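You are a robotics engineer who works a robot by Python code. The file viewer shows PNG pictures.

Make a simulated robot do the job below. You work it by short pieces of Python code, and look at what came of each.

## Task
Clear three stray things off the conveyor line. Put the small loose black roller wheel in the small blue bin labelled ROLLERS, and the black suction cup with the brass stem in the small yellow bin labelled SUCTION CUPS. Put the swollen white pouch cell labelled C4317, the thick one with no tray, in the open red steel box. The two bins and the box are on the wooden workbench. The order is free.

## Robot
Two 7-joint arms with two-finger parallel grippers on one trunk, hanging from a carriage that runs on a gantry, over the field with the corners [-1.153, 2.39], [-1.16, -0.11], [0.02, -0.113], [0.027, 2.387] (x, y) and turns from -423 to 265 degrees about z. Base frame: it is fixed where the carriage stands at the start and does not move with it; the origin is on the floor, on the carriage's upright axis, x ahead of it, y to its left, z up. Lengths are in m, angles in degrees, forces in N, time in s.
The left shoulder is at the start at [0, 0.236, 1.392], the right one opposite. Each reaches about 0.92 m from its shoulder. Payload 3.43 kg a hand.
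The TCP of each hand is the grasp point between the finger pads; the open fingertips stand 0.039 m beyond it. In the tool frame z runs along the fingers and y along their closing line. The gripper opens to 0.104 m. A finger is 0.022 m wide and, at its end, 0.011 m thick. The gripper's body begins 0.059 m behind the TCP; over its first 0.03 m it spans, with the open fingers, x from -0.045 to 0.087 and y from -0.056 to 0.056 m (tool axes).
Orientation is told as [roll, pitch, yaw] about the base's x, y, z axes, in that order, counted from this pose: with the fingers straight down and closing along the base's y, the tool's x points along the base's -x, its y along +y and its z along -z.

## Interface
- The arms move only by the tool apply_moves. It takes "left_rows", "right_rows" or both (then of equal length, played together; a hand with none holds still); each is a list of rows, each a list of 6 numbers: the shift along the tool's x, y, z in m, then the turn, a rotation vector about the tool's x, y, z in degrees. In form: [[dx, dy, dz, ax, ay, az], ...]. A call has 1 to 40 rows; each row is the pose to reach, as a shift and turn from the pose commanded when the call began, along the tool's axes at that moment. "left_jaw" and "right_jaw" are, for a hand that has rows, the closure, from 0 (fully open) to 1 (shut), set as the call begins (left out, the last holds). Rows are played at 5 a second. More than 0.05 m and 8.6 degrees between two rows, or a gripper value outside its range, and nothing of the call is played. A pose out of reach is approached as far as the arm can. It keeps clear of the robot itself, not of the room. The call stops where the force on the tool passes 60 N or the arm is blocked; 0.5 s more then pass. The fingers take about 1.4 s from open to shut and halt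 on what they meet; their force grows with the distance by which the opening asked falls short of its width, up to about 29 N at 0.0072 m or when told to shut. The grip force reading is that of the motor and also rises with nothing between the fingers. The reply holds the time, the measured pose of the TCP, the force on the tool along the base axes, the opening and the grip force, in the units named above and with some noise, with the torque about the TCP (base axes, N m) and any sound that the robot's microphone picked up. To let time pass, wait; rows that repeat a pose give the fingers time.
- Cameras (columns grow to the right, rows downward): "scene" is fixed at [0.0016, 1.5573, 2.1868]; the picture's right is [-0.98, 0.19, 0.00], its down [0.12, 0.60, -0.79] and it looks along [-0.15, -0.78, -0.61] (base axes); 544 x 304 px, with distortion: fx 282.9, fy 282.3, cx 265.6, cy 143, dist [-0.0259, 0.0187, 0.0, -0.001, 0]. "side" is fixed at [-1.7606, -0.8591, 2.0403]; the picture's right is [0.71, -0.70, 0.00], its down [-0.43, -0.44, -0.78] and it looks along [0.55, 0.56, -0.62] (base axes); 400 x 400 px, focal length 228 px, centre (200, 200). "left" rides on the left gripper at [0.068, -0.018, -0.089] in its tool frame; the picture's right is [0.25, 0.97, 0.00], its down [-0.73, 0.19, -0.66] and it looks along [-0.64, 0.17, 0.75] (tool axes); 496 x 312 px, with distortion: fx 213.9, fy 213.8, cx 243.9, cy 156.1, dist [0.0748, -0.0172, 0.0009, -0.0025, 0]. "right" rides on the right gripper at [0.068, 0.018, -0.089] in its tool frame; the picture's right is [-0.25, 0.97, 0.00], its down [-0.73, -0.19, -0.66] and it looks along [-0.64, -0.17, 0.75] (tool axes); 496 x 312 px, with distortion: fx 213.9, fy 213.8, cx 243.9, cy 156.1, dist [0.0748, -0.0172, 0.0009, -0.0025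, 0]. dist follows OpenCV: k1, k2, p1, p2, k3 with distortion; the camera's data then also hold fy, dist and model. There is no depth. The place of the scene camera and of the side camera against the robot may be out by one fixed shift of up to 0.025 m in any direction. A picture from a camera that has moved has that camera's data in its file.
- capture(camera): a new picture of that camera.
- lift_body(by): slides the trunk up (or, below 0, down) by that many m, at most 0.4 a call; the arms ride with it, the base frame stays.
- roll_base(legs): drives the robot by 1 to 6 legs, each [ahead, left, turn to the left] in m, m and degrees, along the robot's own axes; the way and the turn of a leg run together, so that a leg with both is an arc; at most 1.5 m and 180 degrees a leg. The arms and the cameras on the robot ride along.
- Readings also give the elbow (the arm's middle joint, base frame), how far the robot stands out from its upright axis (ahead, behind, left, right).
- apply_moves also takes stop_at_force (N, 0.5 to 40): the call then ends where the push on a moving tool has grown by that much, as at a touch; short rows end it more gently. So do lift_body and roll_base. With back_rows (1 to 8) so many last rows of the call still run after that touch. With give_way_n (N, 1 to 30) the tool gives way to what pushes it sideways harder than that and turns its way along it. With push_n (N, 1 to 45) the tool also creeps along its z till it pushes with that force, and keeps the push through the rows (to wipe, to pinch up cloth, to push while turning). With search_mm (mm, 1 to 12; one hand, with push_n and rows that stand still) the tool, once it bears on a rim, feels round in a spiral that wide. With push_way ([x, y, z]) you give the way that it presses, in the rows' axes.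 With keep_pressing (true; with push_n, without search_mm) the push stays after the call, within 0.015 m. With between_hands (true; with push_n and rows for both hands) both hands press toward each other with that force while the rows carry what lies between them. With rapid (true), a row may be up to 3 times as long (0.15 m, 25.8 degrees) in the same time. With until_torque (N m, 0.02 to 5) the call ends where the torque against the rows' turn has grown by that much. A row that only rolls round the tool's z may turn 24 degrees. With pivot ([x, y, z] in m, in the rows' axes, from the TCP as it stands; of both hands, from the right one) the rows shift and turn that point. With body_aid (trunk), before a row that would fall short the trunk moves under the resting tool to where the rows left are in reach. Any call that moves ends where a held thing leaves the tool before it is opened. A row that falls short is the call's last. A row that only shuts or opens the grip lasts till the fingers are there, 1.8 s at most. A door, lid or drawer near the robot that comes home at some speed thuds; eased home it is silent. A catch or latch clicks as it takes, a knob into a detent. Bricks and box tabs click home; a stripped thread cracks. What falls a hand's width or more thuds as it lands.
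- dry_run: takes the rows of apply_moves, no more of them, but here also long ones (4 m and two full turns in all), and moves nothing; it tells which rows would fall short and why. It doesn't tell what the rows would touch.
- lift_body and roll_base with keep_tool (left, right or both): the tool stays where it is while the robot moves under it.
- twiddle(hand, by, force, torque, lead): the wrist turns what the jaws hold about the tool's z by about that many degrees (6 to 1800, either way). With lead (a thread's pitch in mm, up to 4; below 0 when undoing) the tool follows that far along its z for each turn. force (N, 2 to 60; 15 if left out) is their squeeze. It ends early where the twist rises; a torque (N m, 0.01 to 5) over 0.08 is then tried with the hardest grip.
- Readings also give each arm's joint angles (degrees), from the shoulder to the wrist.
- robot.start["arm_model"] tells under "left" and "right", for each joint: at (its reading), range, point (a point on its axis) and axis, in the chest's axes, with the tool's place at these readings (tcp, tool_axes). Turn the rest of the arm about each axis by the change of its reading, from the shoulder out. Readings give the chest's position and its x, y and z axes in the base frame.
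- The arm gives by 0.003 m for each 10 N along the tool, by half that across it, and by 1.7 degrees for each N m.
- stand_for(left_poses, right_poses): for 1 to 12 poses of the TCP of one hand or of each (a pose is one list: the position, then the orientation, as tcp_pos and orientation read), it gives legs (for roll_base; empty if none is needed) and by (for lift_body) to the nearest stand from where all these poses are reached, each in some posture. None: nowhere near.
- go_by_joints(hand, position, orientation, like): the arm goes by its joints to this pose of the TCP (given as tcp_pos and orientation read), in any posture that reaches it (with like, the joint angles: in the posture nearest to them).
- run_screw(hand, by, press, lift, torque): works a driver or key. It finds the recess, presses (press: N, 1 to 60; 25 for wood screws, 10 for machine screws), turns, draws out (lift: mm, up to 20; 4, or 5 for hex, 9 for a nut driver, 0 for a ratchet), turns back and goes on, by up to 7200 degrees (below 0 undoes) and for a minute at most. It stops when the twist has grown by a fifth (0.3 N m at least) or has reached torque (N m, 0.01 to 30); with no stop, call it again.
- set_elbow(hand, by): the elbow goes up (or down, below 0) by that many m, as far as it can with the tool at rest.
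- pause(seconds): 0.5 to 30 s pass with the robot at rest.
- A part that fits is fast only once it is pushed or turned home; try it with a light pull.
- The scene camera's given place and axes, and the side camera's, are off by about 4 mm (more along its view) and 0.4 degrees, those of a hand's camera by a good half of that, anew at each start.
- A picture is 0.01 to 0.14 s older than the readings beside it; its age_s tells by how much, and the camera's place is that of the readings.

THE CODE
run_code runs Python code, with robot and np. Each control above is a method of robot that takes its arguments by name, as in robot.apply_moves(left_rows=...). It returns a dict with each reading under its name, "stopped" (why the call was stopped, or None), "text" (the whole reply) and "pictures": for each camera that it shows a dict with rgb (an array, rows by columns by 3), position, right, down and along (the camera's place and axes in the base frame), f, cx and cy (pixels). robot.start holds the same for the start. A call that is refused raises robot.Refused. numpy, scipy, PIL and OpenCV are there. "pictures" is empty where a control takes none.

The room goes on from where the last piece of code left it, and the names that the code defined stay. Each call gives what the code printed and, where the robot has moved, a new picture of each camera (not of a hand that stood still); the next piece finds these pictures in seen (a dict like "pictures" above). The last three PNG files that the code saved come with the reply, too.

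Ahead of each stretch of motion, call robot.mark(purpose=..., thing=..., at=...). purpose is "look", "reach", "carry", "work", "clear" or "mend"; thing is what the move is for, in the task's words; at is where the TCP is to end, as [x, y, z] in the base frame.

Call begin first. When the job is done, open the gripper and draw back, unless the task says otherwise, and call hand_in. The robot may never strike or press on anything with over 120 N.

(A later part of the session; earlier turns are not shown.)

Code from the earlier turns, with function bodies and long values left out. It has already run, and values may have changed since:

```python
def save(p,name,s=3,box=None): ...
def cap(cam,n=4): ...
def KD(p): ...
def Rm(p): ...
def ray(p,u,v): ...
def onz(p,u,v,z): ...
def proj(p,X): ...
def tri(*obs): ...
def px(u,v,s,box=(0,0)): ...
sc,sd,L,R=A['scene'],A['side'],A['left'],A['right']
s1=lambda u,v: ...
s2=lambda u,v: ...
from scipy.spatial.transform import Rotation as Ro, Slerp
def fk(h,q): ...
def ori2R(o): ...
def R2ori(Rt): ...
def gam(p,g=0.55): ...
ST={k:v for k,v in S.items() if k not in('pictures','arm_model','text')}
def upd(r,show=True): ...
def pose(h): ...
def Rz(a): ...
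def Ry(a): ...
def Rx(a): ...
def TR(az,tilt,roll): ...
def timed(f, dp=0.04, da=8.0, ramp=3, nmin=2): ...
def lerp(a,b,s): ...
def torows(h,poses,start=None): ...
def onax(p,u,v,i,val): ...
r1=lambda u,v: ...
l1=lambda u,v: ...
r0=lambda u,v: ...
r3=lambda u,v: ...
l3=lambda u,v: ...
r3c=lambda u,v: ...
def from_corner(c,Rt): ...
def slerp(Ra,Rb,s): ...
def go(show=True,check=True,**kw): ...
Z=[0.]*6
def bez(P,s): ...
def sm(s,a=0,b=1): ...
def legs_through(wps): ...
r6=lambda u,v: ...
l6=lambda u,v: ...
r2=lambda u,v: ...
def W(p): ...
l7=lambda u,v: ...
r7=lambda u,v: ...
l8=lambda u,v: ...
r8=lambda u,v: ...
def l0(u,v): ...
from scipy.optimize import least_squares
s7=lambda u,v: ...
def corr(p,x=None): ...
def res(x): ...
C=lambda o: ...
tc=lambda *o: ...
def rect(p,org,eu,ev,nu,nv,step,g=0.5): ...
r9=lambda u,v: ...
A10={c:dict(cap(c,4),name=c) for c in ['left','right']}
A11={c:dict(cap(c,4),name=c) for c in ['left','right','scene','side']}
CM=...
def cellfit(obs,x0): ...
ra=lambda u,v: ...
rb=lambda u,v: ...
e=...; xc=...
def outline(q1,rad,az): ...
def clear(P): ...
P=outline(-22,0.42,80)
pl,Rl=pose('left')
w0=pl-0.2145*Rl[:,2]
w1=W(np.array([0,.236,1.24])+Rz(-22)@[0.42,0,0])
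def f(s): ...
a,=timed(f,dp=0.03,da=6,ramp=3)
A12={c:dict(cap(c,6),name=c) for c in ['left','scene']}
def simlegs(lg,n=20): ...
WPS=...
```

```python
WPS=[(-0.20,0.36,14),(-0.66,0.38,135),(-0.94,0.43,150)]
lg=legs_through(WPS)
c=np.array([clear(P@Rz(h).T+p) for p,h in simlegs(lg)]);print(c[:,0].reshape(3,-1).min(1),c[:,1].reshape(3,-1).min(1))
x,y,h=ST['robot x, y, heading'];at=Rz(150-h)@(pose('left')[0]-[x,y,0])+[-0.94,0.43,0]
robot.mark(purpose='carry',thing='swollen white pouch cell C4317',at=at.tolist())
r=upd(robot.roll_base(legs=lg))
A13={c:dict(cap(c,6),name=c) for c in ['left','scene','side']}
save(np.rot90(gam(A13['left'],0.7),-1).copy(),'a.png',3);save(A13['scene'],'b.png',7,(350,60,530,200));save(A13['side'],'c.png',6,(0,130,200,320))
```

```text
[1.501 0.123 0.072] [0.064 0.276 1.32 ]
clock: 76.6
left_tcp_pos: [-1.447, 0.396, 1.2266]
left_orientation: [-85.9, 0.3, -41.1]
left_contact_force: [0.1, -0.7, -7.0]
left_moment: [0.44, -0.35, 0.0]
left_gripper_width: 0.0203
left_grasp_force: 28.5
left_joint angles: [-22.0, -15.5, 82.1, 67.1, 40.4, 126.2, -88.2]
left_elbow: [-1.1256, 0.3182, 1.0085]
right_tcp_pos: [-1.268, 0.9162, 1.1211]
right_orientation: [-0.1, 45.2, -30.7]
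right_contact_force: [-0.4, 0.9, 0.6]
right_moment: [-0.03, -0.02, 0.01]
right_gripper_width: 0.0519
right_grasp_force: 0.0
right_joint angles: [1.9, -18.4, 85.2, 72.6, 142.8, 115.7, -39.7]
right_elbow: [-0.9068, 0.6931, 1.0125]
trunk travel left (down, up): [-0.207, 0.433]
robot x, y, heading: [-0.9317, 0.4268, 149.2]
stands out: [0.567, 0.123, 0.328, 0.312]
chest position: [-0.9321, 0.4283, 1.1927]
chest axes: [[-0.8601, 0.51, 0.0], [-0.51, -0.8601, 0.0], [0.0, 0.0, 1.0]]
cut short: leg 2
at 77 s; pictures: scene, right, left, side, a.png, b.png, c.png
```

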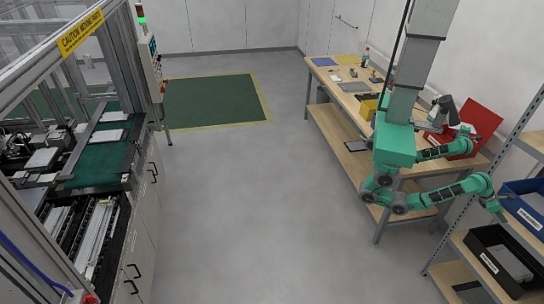

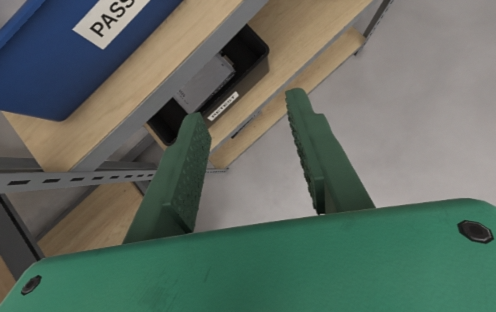

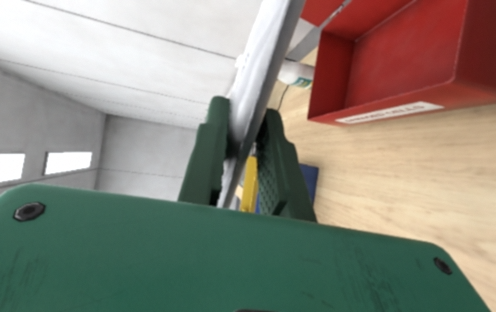

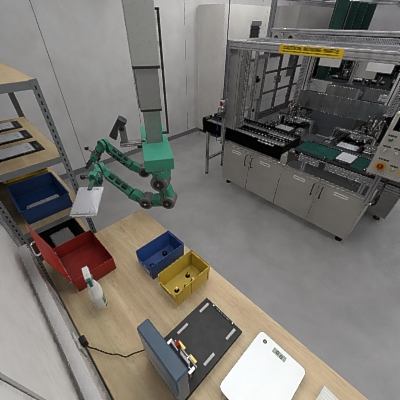

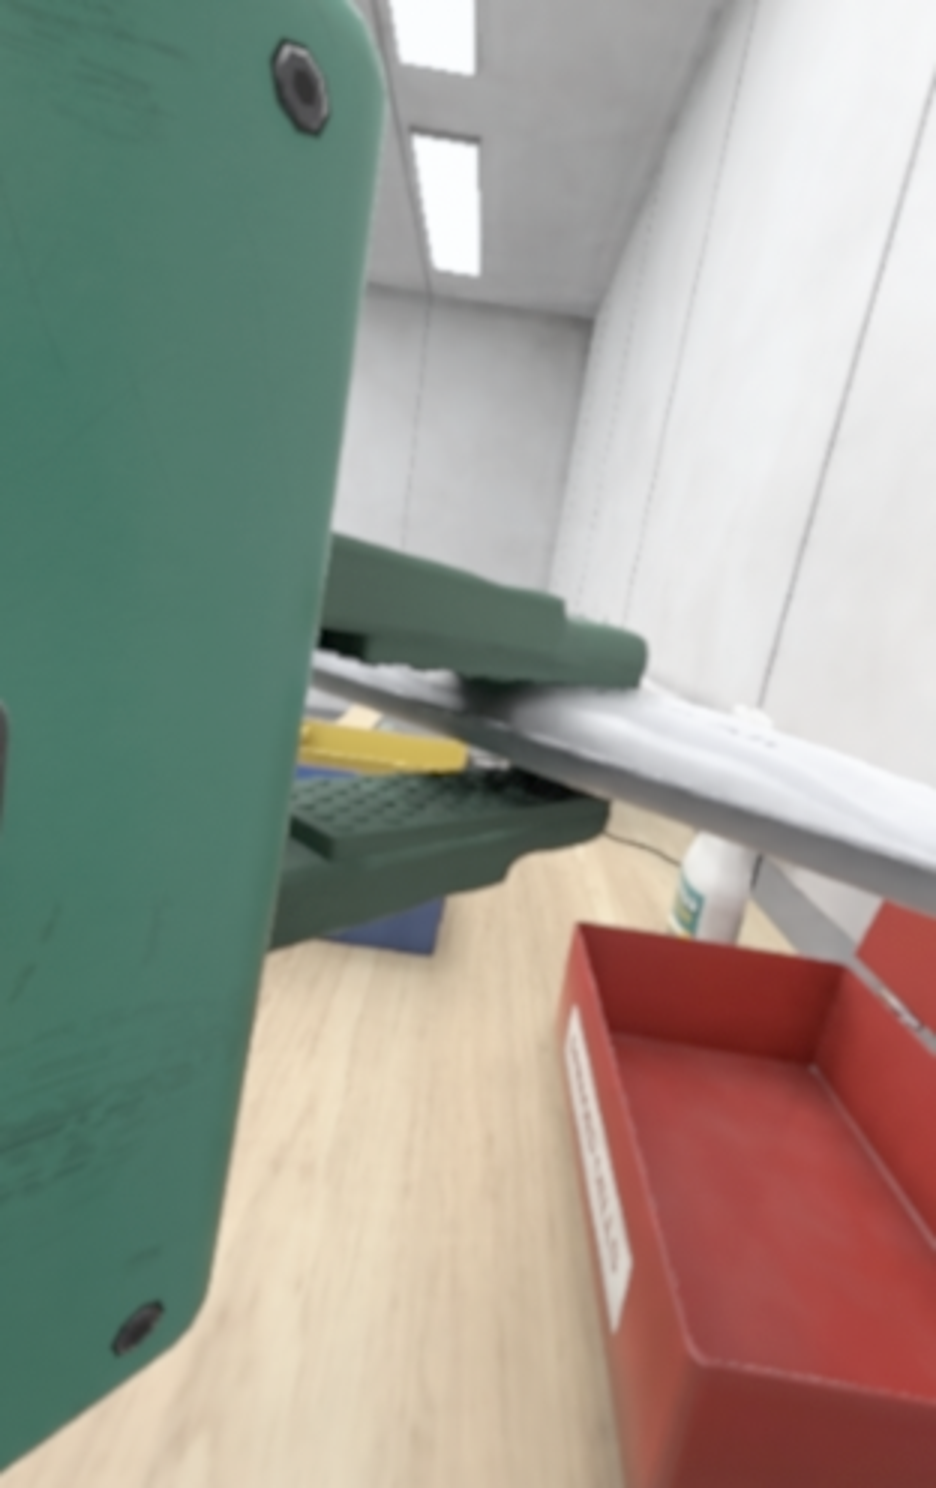

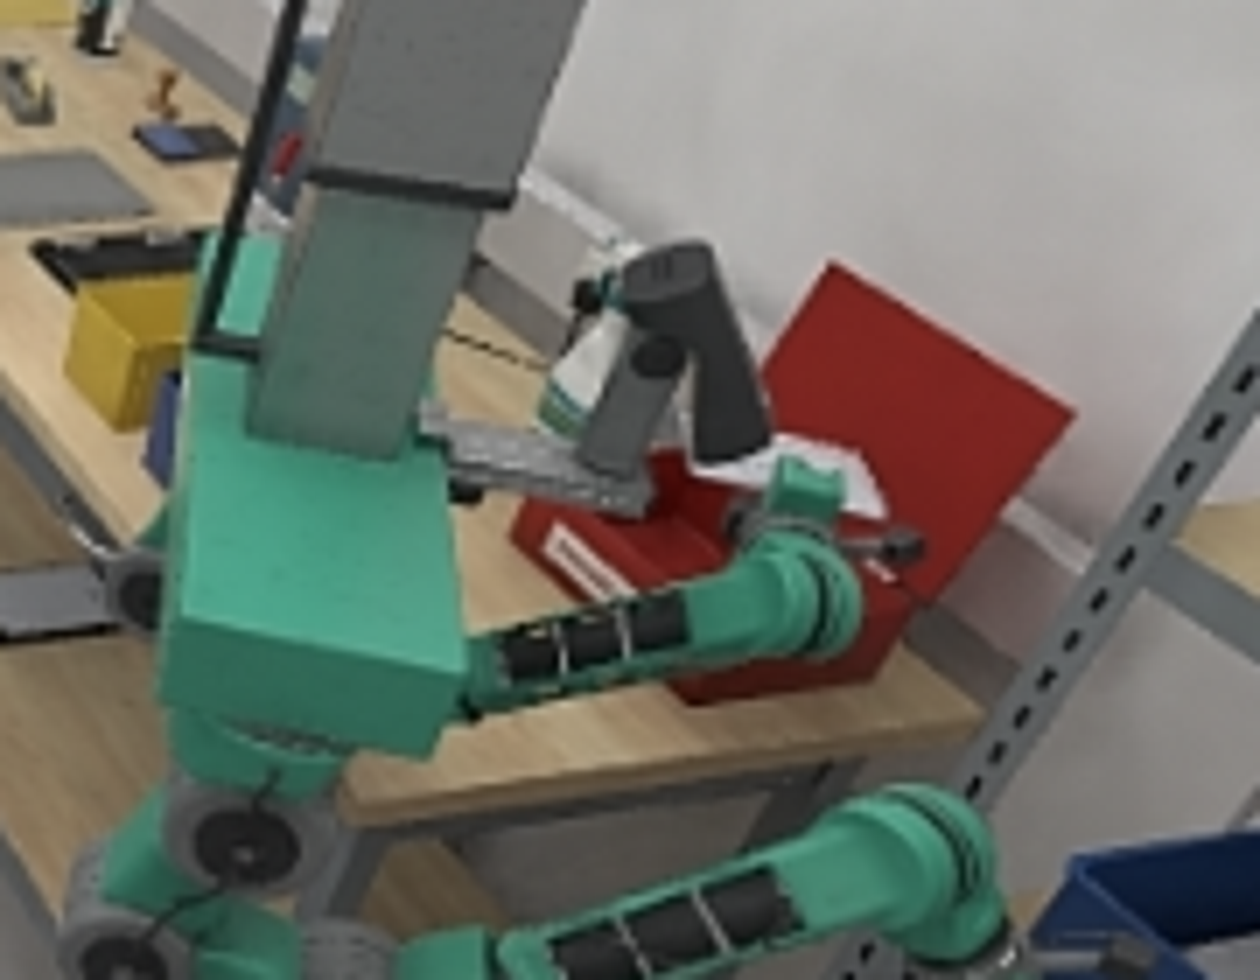

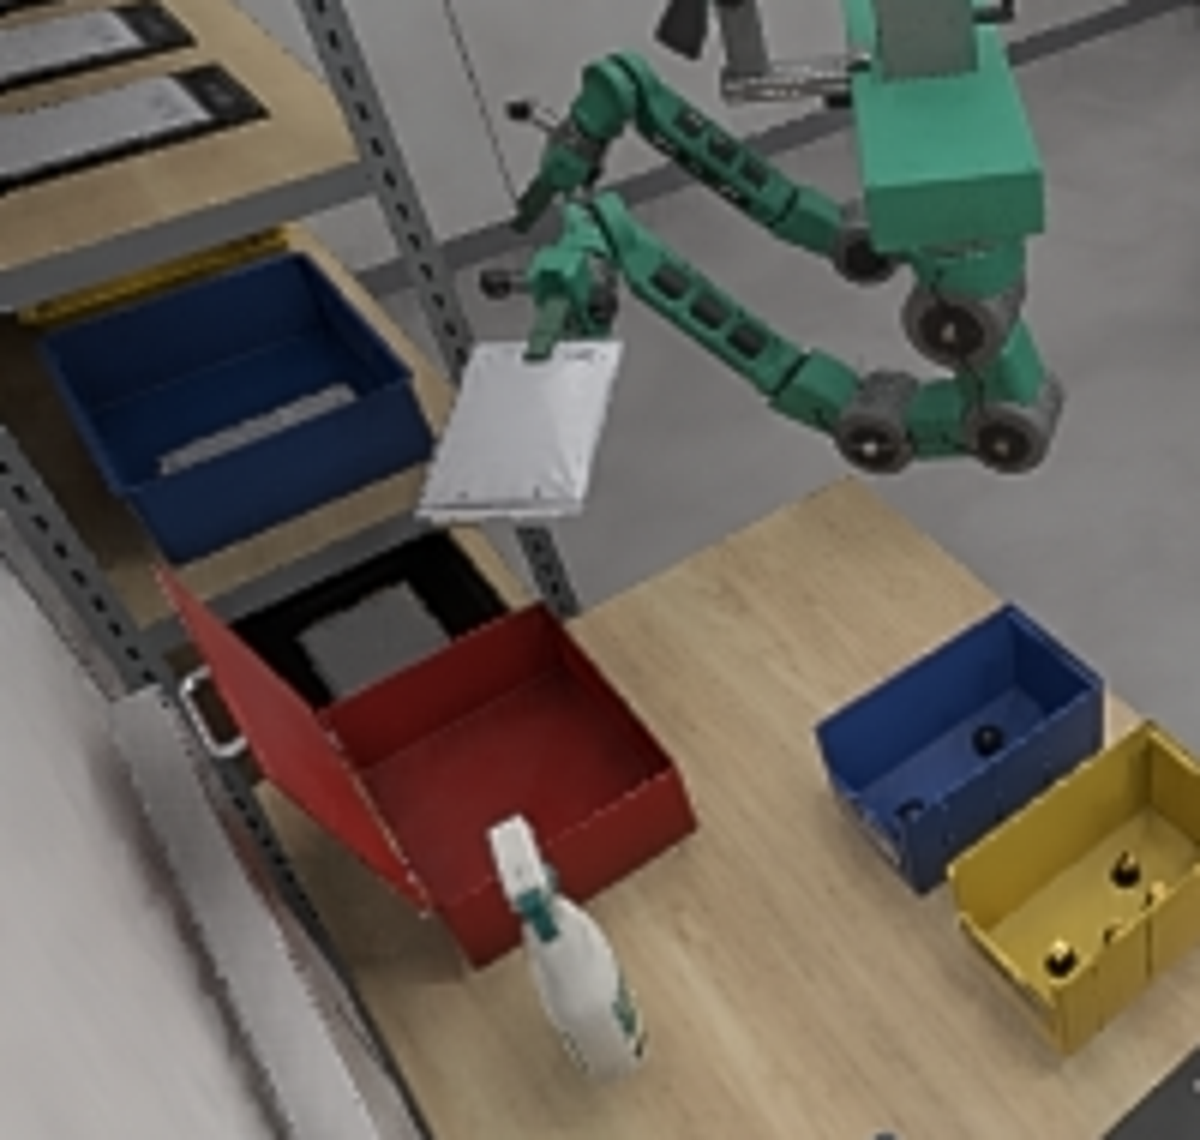

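```python
def lrot(p,u,v,s,box=(0,0)):
    c,r_=px(u,v,s,box);return (p,r_,311-c)
l13=lambda u,v:lrot(A13['left'],u,v,3)
for n,o in {'front -y':[l13(577,924),l7(292,514),r7(180,38),s2(617,345)],'front +y':[l13(697,1360),l7(1272,752),s2(484,183)],'back -y':[l13(843,963),s1(897,348),s2(375,485)],'label':[l13(577,1005),l7(402,641),r7(399,73)],'label2':[l13(632,1262),l7(958,778)]}.items(): print(n,tc(*o),tri(*o[:2]))
print('rim',[onz(*C(l13(*uv)),0.998) for uv in [(710,942),(830,1380),(930,1398),(640,1150),(900,1020)]])
print('floor',[onz(*C(l13(*uv)),0.903) for uv in [(815,1066),(620,1035),(930,1248)]])
p,Rt=pose('left')
for uv in [(152,188),(280,225),(430,275),(540,297),(545,330),(660,355),(680,385),(665,447),(613,635),(605,690),(500,718),(450,762),(330,800),(45,885),(90,605),(150,700)]:
    o,d=ray(*lrot(A13['left'],*uv,5,(80,140)));o=Rt.T@(o-p);d=Rt.T@d;print(uv,o+d*(0.011-o[0])/d[0])
s13=lambda u,v:(A13['side'],*px(u,v,6,(0,130)));c13=lambda u,v:(A13['scene'],*px(u,v,7,(350,60)))
X,e=tc(s13(497,283),c13(902,547));print('cam housing',Rt.T@(X-p),e)
xc2,e=cellfit([('nl',s13(625,340)),('nr',s13(477,343)),('fl',s13(582,513)),('fr',s13(417,517)),('plus',s13(536,493)),('minus',s13(463,495))],[-1.44,.41,1.22,0,15,229]);print(xc2,e,Rt.T@(xc2[:3]-p))
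```

```text
front -y (array([-1.5509,  0.0355,  0.997 ]), [0.0011, 0.0009, 0.0006, 0.0012]) (array([-1.5535,  0.0329,  0.998 ]), [0.0028, 0.0012])
front +y (array([-1.5515,  0.3256,  0.9984]), [0.0001, 0.0004, 0.0032]) (array([-1.5544,  0.324 ,  0.9983]), [0.0002, 0.0005])
back -y (array([-1.7618,  0.0349,  1.0013]), [0.0018, 0.0068, 0.0069]) (array([-1.7389,  0.0717,  1.0222]), [0.001, 0.0207])
label (array([-1.5489,  0.0909,  0.9636]), [0.0011, 0.0003, 0.0006]) (array([-1.5522,  0.0879,  0.9648]), [0.0016, 0.001])
label2 (array([-1.5481,  0.2682,  0.965 ]), [0.0005, 0.0009]) (array([-1.5511,  0.2662,  0.9651]), [0.0005, 0.0008])
rim [array([-1.659 ,  0.0299,  0.998 ]), array([-1.5981,  0.3242,  0.998 ]), array([-1.6323,  0.3242,  0.998 ]), array([-1.552 ,  0.2424,  0.998 ]), array([-1.7659,  0.0956,  0.998 ])]
floor [array([-1.766 ,  0.0284,  0.903 ]), array([-1.6048,  0.031 ,  0.903 ]), array([-1.7587,  0.1754,  0.903 ])]
(152, 188) [ 0.011  -0.0231 -0.0501]
(280, 225) [ 0.011  -0.0232 -0.0395]
(430, 275) [ 0.011  -0.0227 -0.0228]
(540, 297) [ 0.011  -0.0235 -0.0069]
(545, 330) [ 0.011  -0.0207 -0.0049]
(660, 355) [ 0.011  -0.0211  0.0182]
(680, 385) [ 0.011  -0.0184  0.0245]
(665, 447) [ 0.011  -0.0112  0.0246]
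(613, 635) [0.011  0.0114 0.023 ]
(605, 690) [0.011  0.0185 0.0243]
(500, 718) [0.011  0.0188 0.0024]
(450, 762) [ 0.011   0.0224 -0.0051]
(330, 800) [ 0.011   0.0229 -0.0223]
(45, 885) [ 0.011   0.023  -0.0501]
(90, 605) [ 0.011   0.0033 -0.0501]
(150, 700) [ 0.011   0.0107 -0.0439]
cam housing [ 0.0747 -0.0178 -0.1025] [0.0007, 0.001]
[ -1.4279   0.4297   1.2134  -0.915   15.5077 228.4916] 0.235820845393589 [ 0.0077  0.0159 -0.0369]
at 77 s; pictures: none, as the robot has not moved
```

```python
DR=10.7
def cell_in(p,Rt):
    u=np.cos(np.radians(DR))*Rt[:,2]+np.sin(np.radians(DR))*Rt[:,1];v=-Rt[:,0];w=np.cross(u,v);return p-0.018*Rt[:,2]+0.0022*Rt[:,1],np.c_[u,v,w]
PH=25;TP=TR(270,90-PH,270);XB=-1.653
O,Rc=cell_in(np.zeros(3),TP);pP=np.array([XB,0.065,0.903])-(O+Rc@[0.204,0,0]);print(pP)
pl,Rl=pose('left');e=pP+[0,0.003,0.022]
f=lambda s:[(bez([pl,[-1.62,0.23,1.25],[XB,0.232,1.22],[XB,0.23,1.16],[XB,0.222,1.09],e],s),slerp(Rl,TP,sm(s,-0.15,0.55)*1.0 if s>0 else 0))]
g0=sm(0,-0.15,0.55)
f=lambda s:[(bez([pl,[-1.62,0.23,1.25],[XB,0.232,1.22],[XB,0.23,1.16],[XB,0.222,1.09],e],s),slerp(Rl,TP,(sm(s,-0.15,0.55)-g0)/(1-g0)))]
a,=timed(f,dp=0.025,da=5,ramp=3.5)
K=np.array([[0,.078,0],[0,-.078,0],[.215,.078,.005],[.215,-.078,.005],[.229,.058,.005],[.229,-.058,.005]])
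for p,Rt in a:
    O,Rc=cell_in(p,Rt);Q=O+K@Rc.T;print(p,'x',Q[:,0].min().round(3),Q[:,0].max().round(3),'ymin',Q[:,1].min().round(3),'zmin',Q[:,2].min().round(3),'wrist',(p-0.2145*Rt[:,2]).round(2))
def ramp_pose(phi,he,e,ypiv=0.065,Lc=0.2):
    th=np.arcsin(he/Lc);E=np.array([XB,ypiv+Lc*np.cos(th),0.903+he]);Rt=TR(270,90-phi,270)
    return E+(e-0.032)*Rt[:,2]-0.0535*Rt[:,1],Rt
full=a+[(pP,TP)]+[ramp_pose(*k) for k in [(33,.075,.046),(41,.065,.046),(49,.052,.04),(57,.04,.03),(65,.026,.017),(72,.009,0)]]
print(robot.dry_run(left_rows=torows('left',full))['text'])
```

```text
[-1.653   0.2134  1.0164]
[-1.4514  0.3918  1.2272] x -1.635 -1.38 ymin 0.196 zmin 1.172 wrist [-1.31  0.55  1.24]
[-1.4602  0.3834  1.2283] x -1.643 -1.389 ymin 0.188 zmin 1.171 wrist [-1.32  0.55  1.25]
[-1.4736  0.3708  1.2298] x -1.654 -1.401 ymin 0.174 zmin 1.17 wrist [-1.34  0.54  1.25]
[-1.4915  0.3542  1.2315] x -1.668 -1.418 ymin 0.157 zmin 1.169 wrist [-1.36  0.52  1.25]
[-1.5097  0.3378  1.2328] x -1.682 -1.435 ymin 0.14 zmin 1.165 wrist [-1.39  0.51  1.26]
[-1.528   0.3216  1.2333] x -1.694 -1.452 ymin 0.123 zmin 1.161 wrist [-1.42  0.5   1.27]
[-1.5466  0.3056  1.233 ] x -1.705 -1.47 ymin 0.106 zmin 1.155 wrist [-1.44  0.49  1.27]
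[-1.5654  0.29    1.2314] x -1.715 -1.487 ymin 0.09 zmin 1.146 wrist [-1.48  0.48  1.28]
[-1.5834  0.2757  1.2282] x -1.722 -1.504 ymin 0.077 zmin 1.135 wrist [-1.51  0.47  1.28]
[-1.5988  0.2639  1.2233] x -1.725 -1.519 ymin 0.069 zmin 1.123 wrist [-1.54  0.46  1.29]
[-1.6121  0.2542  1.2166] x -1.726 -1.532 ymin 0.064 zmin 1.109 wrist [-1.57  0.45  1.29]
[-1.624   0.2459  1.2074] x -1.724 -1.544 ymin 0.061 zmin 1.093 wrist [-1.6   0.44  1.29]
[-1.6351  0.2384  1.1932] x -1.722 -1.556 ymin 0.061 zmin 1.073 wrist [-1.62  0.43  1.28]
[-1.6443  0.2321  1.1715] x -1.723 -1.566 ymin 0.06 zmin 1.048 wrist [-1.64  0.43  1.26]
[-1.6493  0.2282  1.1479] x -1.727 -1.571 ymin 0.057 zmin 1.024 wrist [-1.65  0.42  1.24]
[-1.6516  0.2254  1.1237] x -1.73 -1.574 ymin 0.054 zmin 1.0 wrist [-1.65  0.42  1.21]
[-1.6526  0.2229  1.0993] x -1.731 -1.575 ymin 0.051 zmin 0.975 wrist [-1.65  0.42  1.19]
[-1.6529  0.2203  1.075 ] x -1.731 -1.575 ymin 0.049 zmin 0.951 wrist [-1.65  0.41  1.17]
[-1.653   0.2184  1.0567] x -1.731 -1.575 ymin 0.047 zmin 0.933 wrist [-1.65  0.41  1.15]
[-1.653   0.2171  1.0445] x -1.731 -1.575 ymin 0.045 zmin 0.921 wrist [-1.65  0.41  1.14]
[-1.653   0.2164  1.0384] x -1.731 -1.575 ymin 0.045 zmin 0.914 wrist [-1.65  0.41  1.13]
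every row is in reach
at 77 s; pictures: scene, side
```

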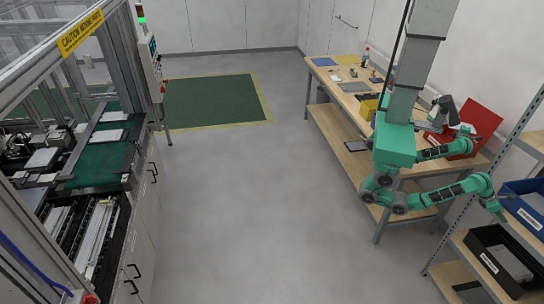

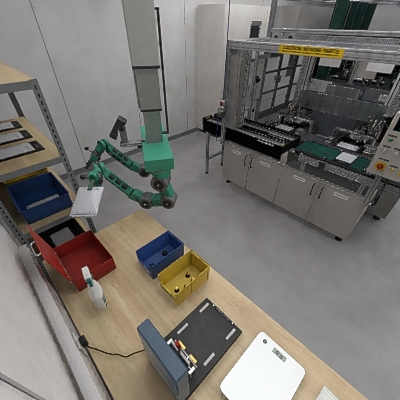

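```python
robot.mark(purpose='carry',thing='swollen white pouch cell C4317',at=pP.tolist())
r=go(check=False,left_rows=torows('left',a))
def shots():
    D={c:dict(cap(c,6),name=c) for c in ['left','scene','side']}
    save(np.rot90(gam(D['left'],0.7),-1).copy(),'a.png',3,(60,60,312,470));save(gam(D['scene'],0.8),'b.png',12,(410,85,520,175));save(gam(D['side'],0.8),'c.png',10,(15,185,135,300));return D
A14=shots()
```

```text
clock: 81.2
left_tcp_pos: [-1.6534, 0.2157, 1.0374]
left_orientation: [-64.7, 0.0, 0.0]
left_contact_force: [-0.1, 0.4, -7.1]
left_moment: [0.5, 0.02, -0.02]
left_gripper_width: 0.0203
left_grasp_force: 29.1
left_joint angles: [13.6, 34.1, 43.9, 27.9, 52.4, 146.2, -66.7]
left_elbow: [-1.2987, 0.2999, 1.0605]
right_tcp_pos: [-1.2678, 0.9165, 1.1211]
right_orientation: [0.0, 45.2, -30.6]
right_contact_force: [0.4, -0.1, -0.2]
right_moment: [-0.01, 0.0, 0.0]
right_gripper_width: 0.0519
right_grasp_force: 0.1
right_joint angles: [1.9, -18.3, 85.2, 72.5, 142.8, 115.6, -39.7]
right_elbow: [-0.907, 0.6923, 1.0103]
left joints allow a turn about the tool's z of: [110.0, -250.0]
trunk travel left (down, up): [-0.207, 0.433]
robot x, y, heading: [-0.9321, 0.4269, 149.2]
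stands out: [0.668, 0.121, 0.582, 0.313]
chest position: [-0.9319, 0.4285, 1.1927]
chest axes: [[-0.8602, 0.51, -0.0003], [-0.51, -0.8602, -0.0005], [-0.0005, -0.0002, 1.0]]
at 81 s; pictures: scene, left, side, a.png, b.png, c.png
```

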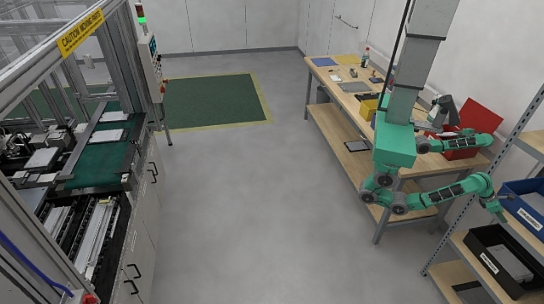

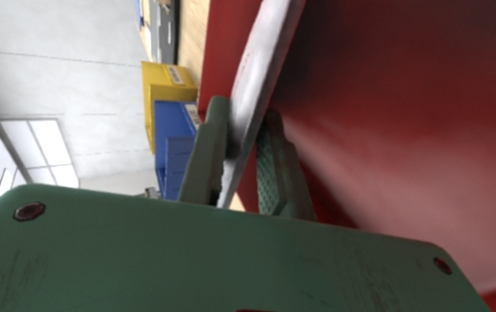

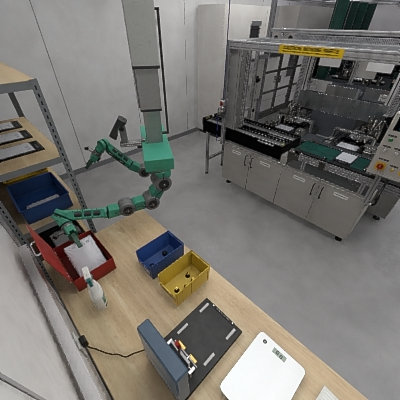

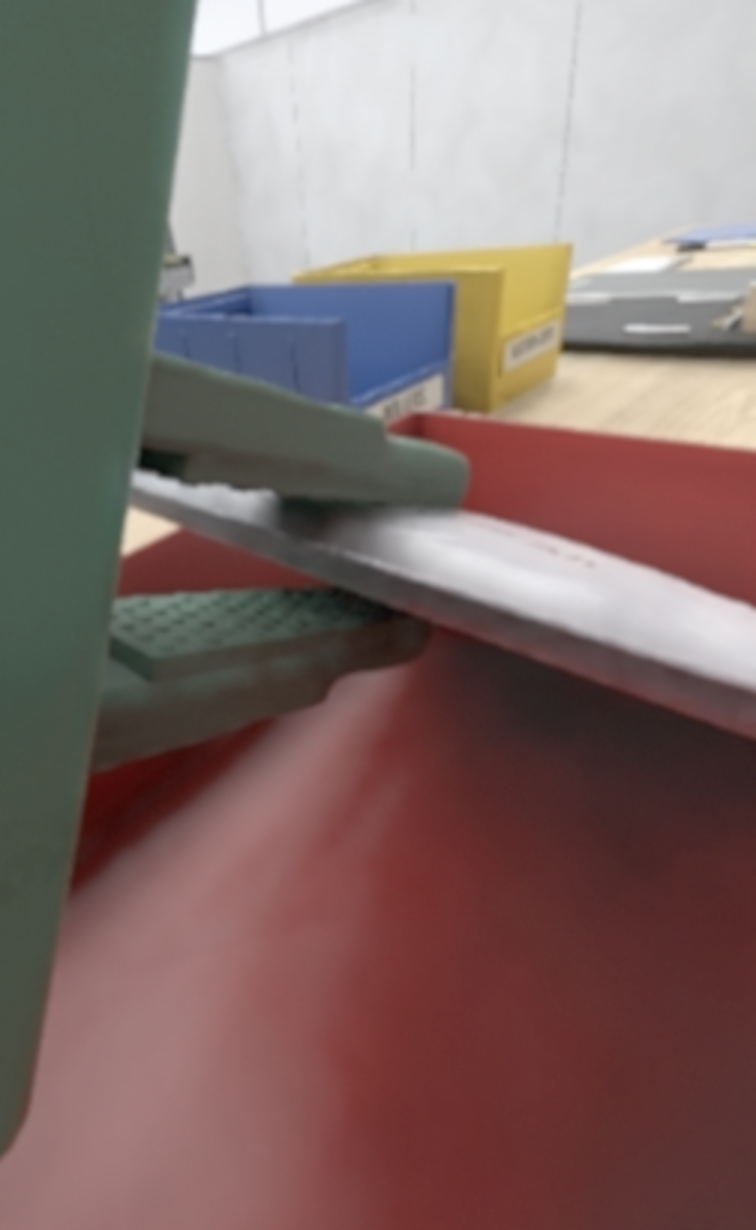

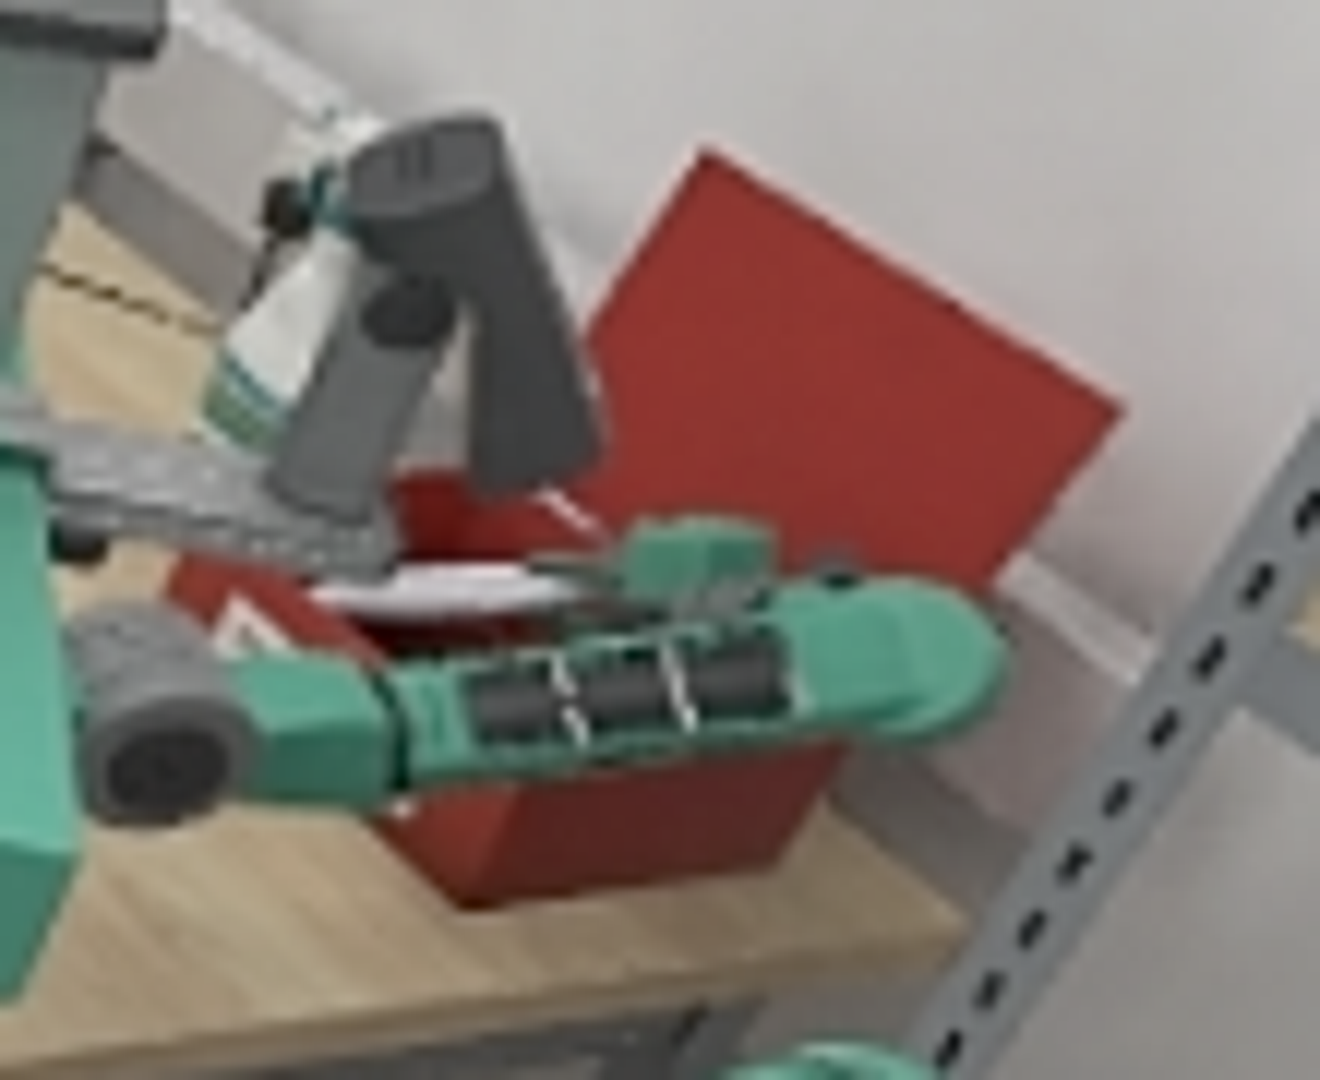

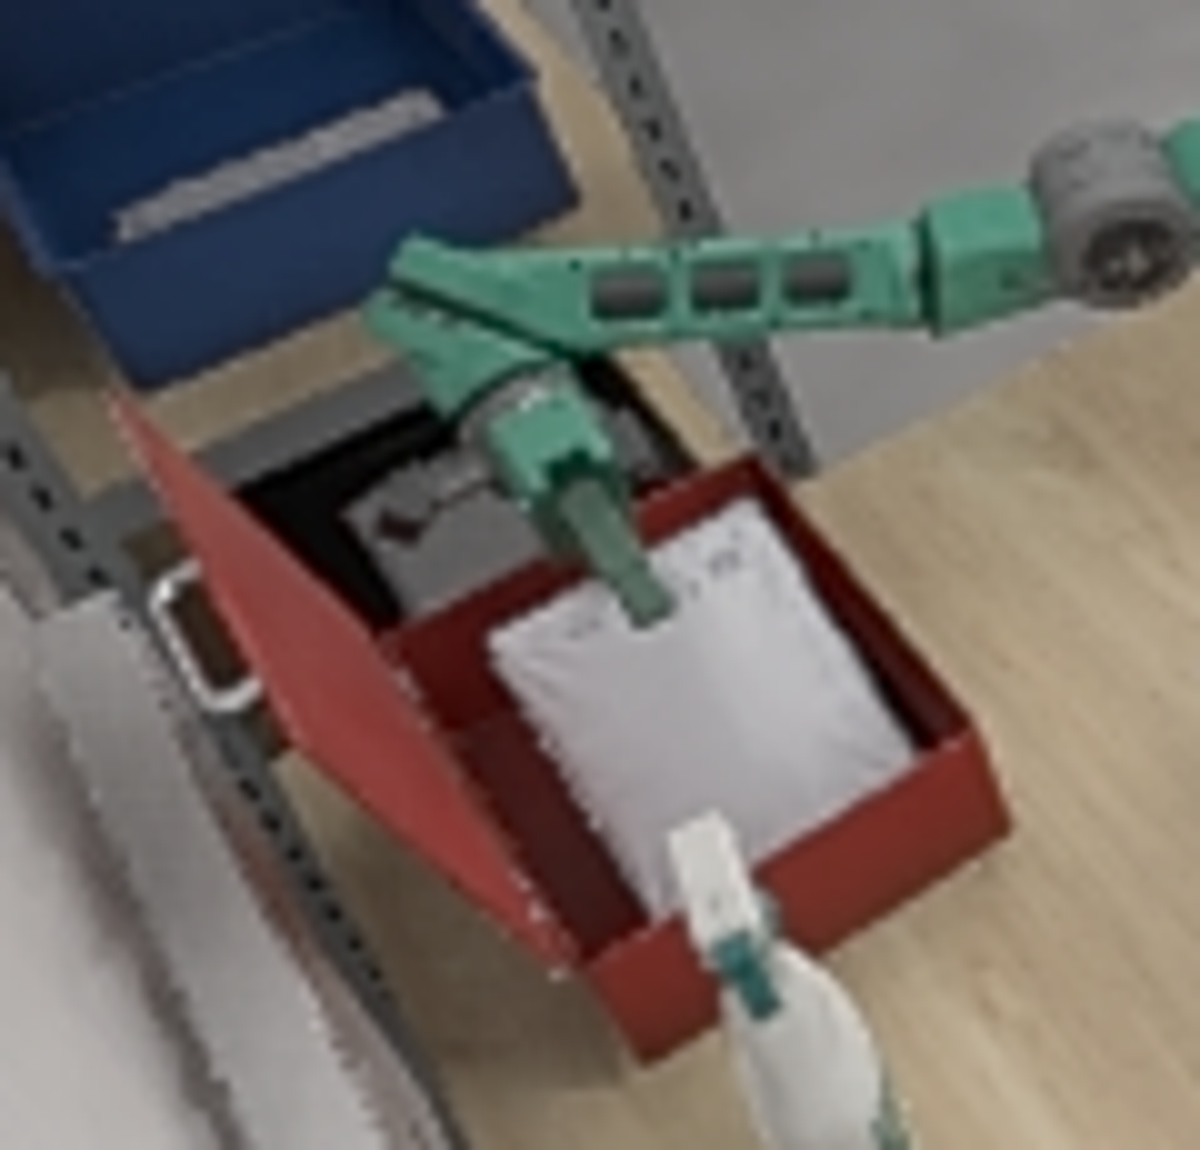

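```python
PH=29;TP=TR(270,90-PH,270)
O,Rc=cell_in(np.zeros(3),TP);pP=np.array([XB,0.064,0.903])-(O+Rc@[0.204,0,0]);print(pP)
pl,Rl=pose('left')
a=[(lerp(pl,pP,s),slerp(Rl,TP,s)) for s in (0.25,0.5,0.75,1)]+[(pP-[0,0,d],TP) for d in (0.004,0.008)]
r=go(left_rows=torows('left',a),stop_at_force=2)
```

```text
[-1.653   0.2041  1.0265]
clock: 82.7
left_tcp_pos: [-1.653, 0.2099, 1.0282]
left_orientation: [-63.0, 0.1, 0.1]
left_contact_force: [0.1, 0.0, -7.2]
left_moment: [0.48, -0.03, 0.0]
left_gripper_width: 0.0201
left_grasp_force: 29.7
left_joint angles: [14.4, 33.0, 43.8, 29.4, 55.2, 145.3, -65.7]
left_elbow: [-1.2983, 0.2958, 1.0577]
right_tcp_pos: [-1.268, 0.9165, 1.1211]
right_orientation: [0.0, 45.2, -30.6]
right_contact_force: [0.0, 0.3, -0.4]
right_moment: [-0.01, 0.0, -0.02]
right_gripper_width: 0.0519
right_grasp_force: 0.1
right_joint angles: [1.9, -18.3, 85.2, 72.5, 142.8, 115.7, -39.7]
right_elbow: [-0.907, 0.6923, 1.0103]
left joints allow a turn about the tool's z of: [120.0, -250.0]
trunk travel left (down, up): [-0.207, 0.433]
robot x, y, heading: [-0.9321, 0.4269, 149.2]
stands out: [0.663, 0.121, 0.588, 0.313]
chest position: [-0.9321, 0.4286, 1.1927]
chest axes: [[-0.8602, 0.5099, -0.0002], [-0.5099, -0.8602, -0.0004], [-0.0004, -0.0003, 1.0]]
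stopped in row 5 (left hand): the force on the tool changed by as much as was asked; the commanded pose now lies on the row's line, as far along as the tool got
at 83 s; pictures: scene, left, side
```

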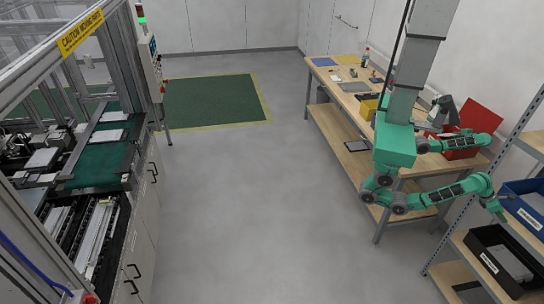

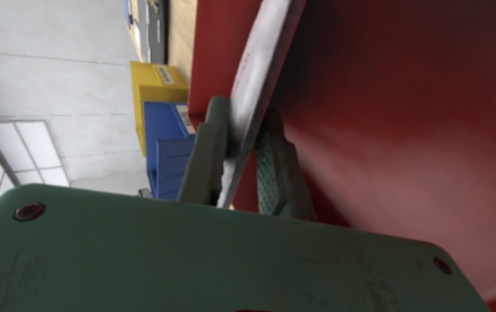

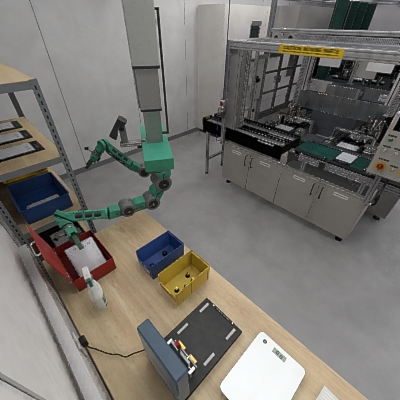

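```python
pl,Rl=pose('left')
T2=TR(270,90-28,270);e=pl+[0,-0.003,-0.005]
a=[(lerp(pl,e,s),slerp(Rl,T2,s)) for s in (0.7,1.0)]
r=upd(robot.apply_moves(left_rows=torows('left',a)),False);print(ST['left_tcp_pos'],ST['left_orientation'],ST['left_contact_force'],ST['left_moment'])
Pc=pose('left');O,Rc=cell_in(*Pc);print('far edge',O+Rc@[.204,0,0])
if abs(ST['left_contact_force'][1])<4 and ST['left_contact_force'][2]<1:
    r=upd(robot.apply_moves(left_rows=[Z],left_jaw=0.0))
A15=shots()
```

```text
[-1.6525, 0.2062, 1.0268] [-62.8, 0.1, 0.0] [0.1, 0.6, -2.5] [-0.12, 0.06, -0.06]
far edge [-1.6527  0.0622  0.9078]
clock: 86.0
left_tcp_pos: [-1.6526, 0.2071, 1.0248]
left_orientation: [-63.3, 0.2, -0.2]
left_contact_force: [-2.0, 2.7, -2.5]
left_mean force: [0.12, 2.05, -3.35]
left_moment: [0.02, 0.04, 0.03]
left_gripper_width: 0.1045
left_grasp_force: 0.2
left_joint angles: [14.5, 31.9, 43.8, 30.5, 55.9, 144.2, -64.9]
left_elbow: [-1.2944, 0.2951, 1.0553]
right_tcp_pos: [-1.2684, 0.9167, 1.1213]
right_orientation: [0.0, 45.2, -30.6]
right_contact_force: [-0.3, -0.1, 0.6]
right_mean force: [0.01, -0.25, 0.08]
right_moment: [0.0, -0.01, -0.01]
right_gripper_width: 0.0519
right_grasp_force: 0.1
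right_joint angles: [1.9, -18.3, 85.2, 72.5, 142.8, 115.7, -39.7]
right_elbow: [-0.907, 0.6923, 1.0103]
left joints allow a turn about the tool's z of: [120.0, -250.0]
trunk travel left (down, up): [-0.207, 0.433]
robot x, y, heading: [-0.9321, 0.4269, 149.2]
stands out: [0.662, 0.121, 0.617, 0.313]
chest position: [-0.9325, 0.4287, 1.1927]
chest axes: [[-0.8602, 0.5099, 0.0002], [-0.5099, -0.8602, -0.0004], [-0.0001, -0.0004, 1.0]]
at 86 s; pictures: scene, left, side, a.png, b.png, c.png
```

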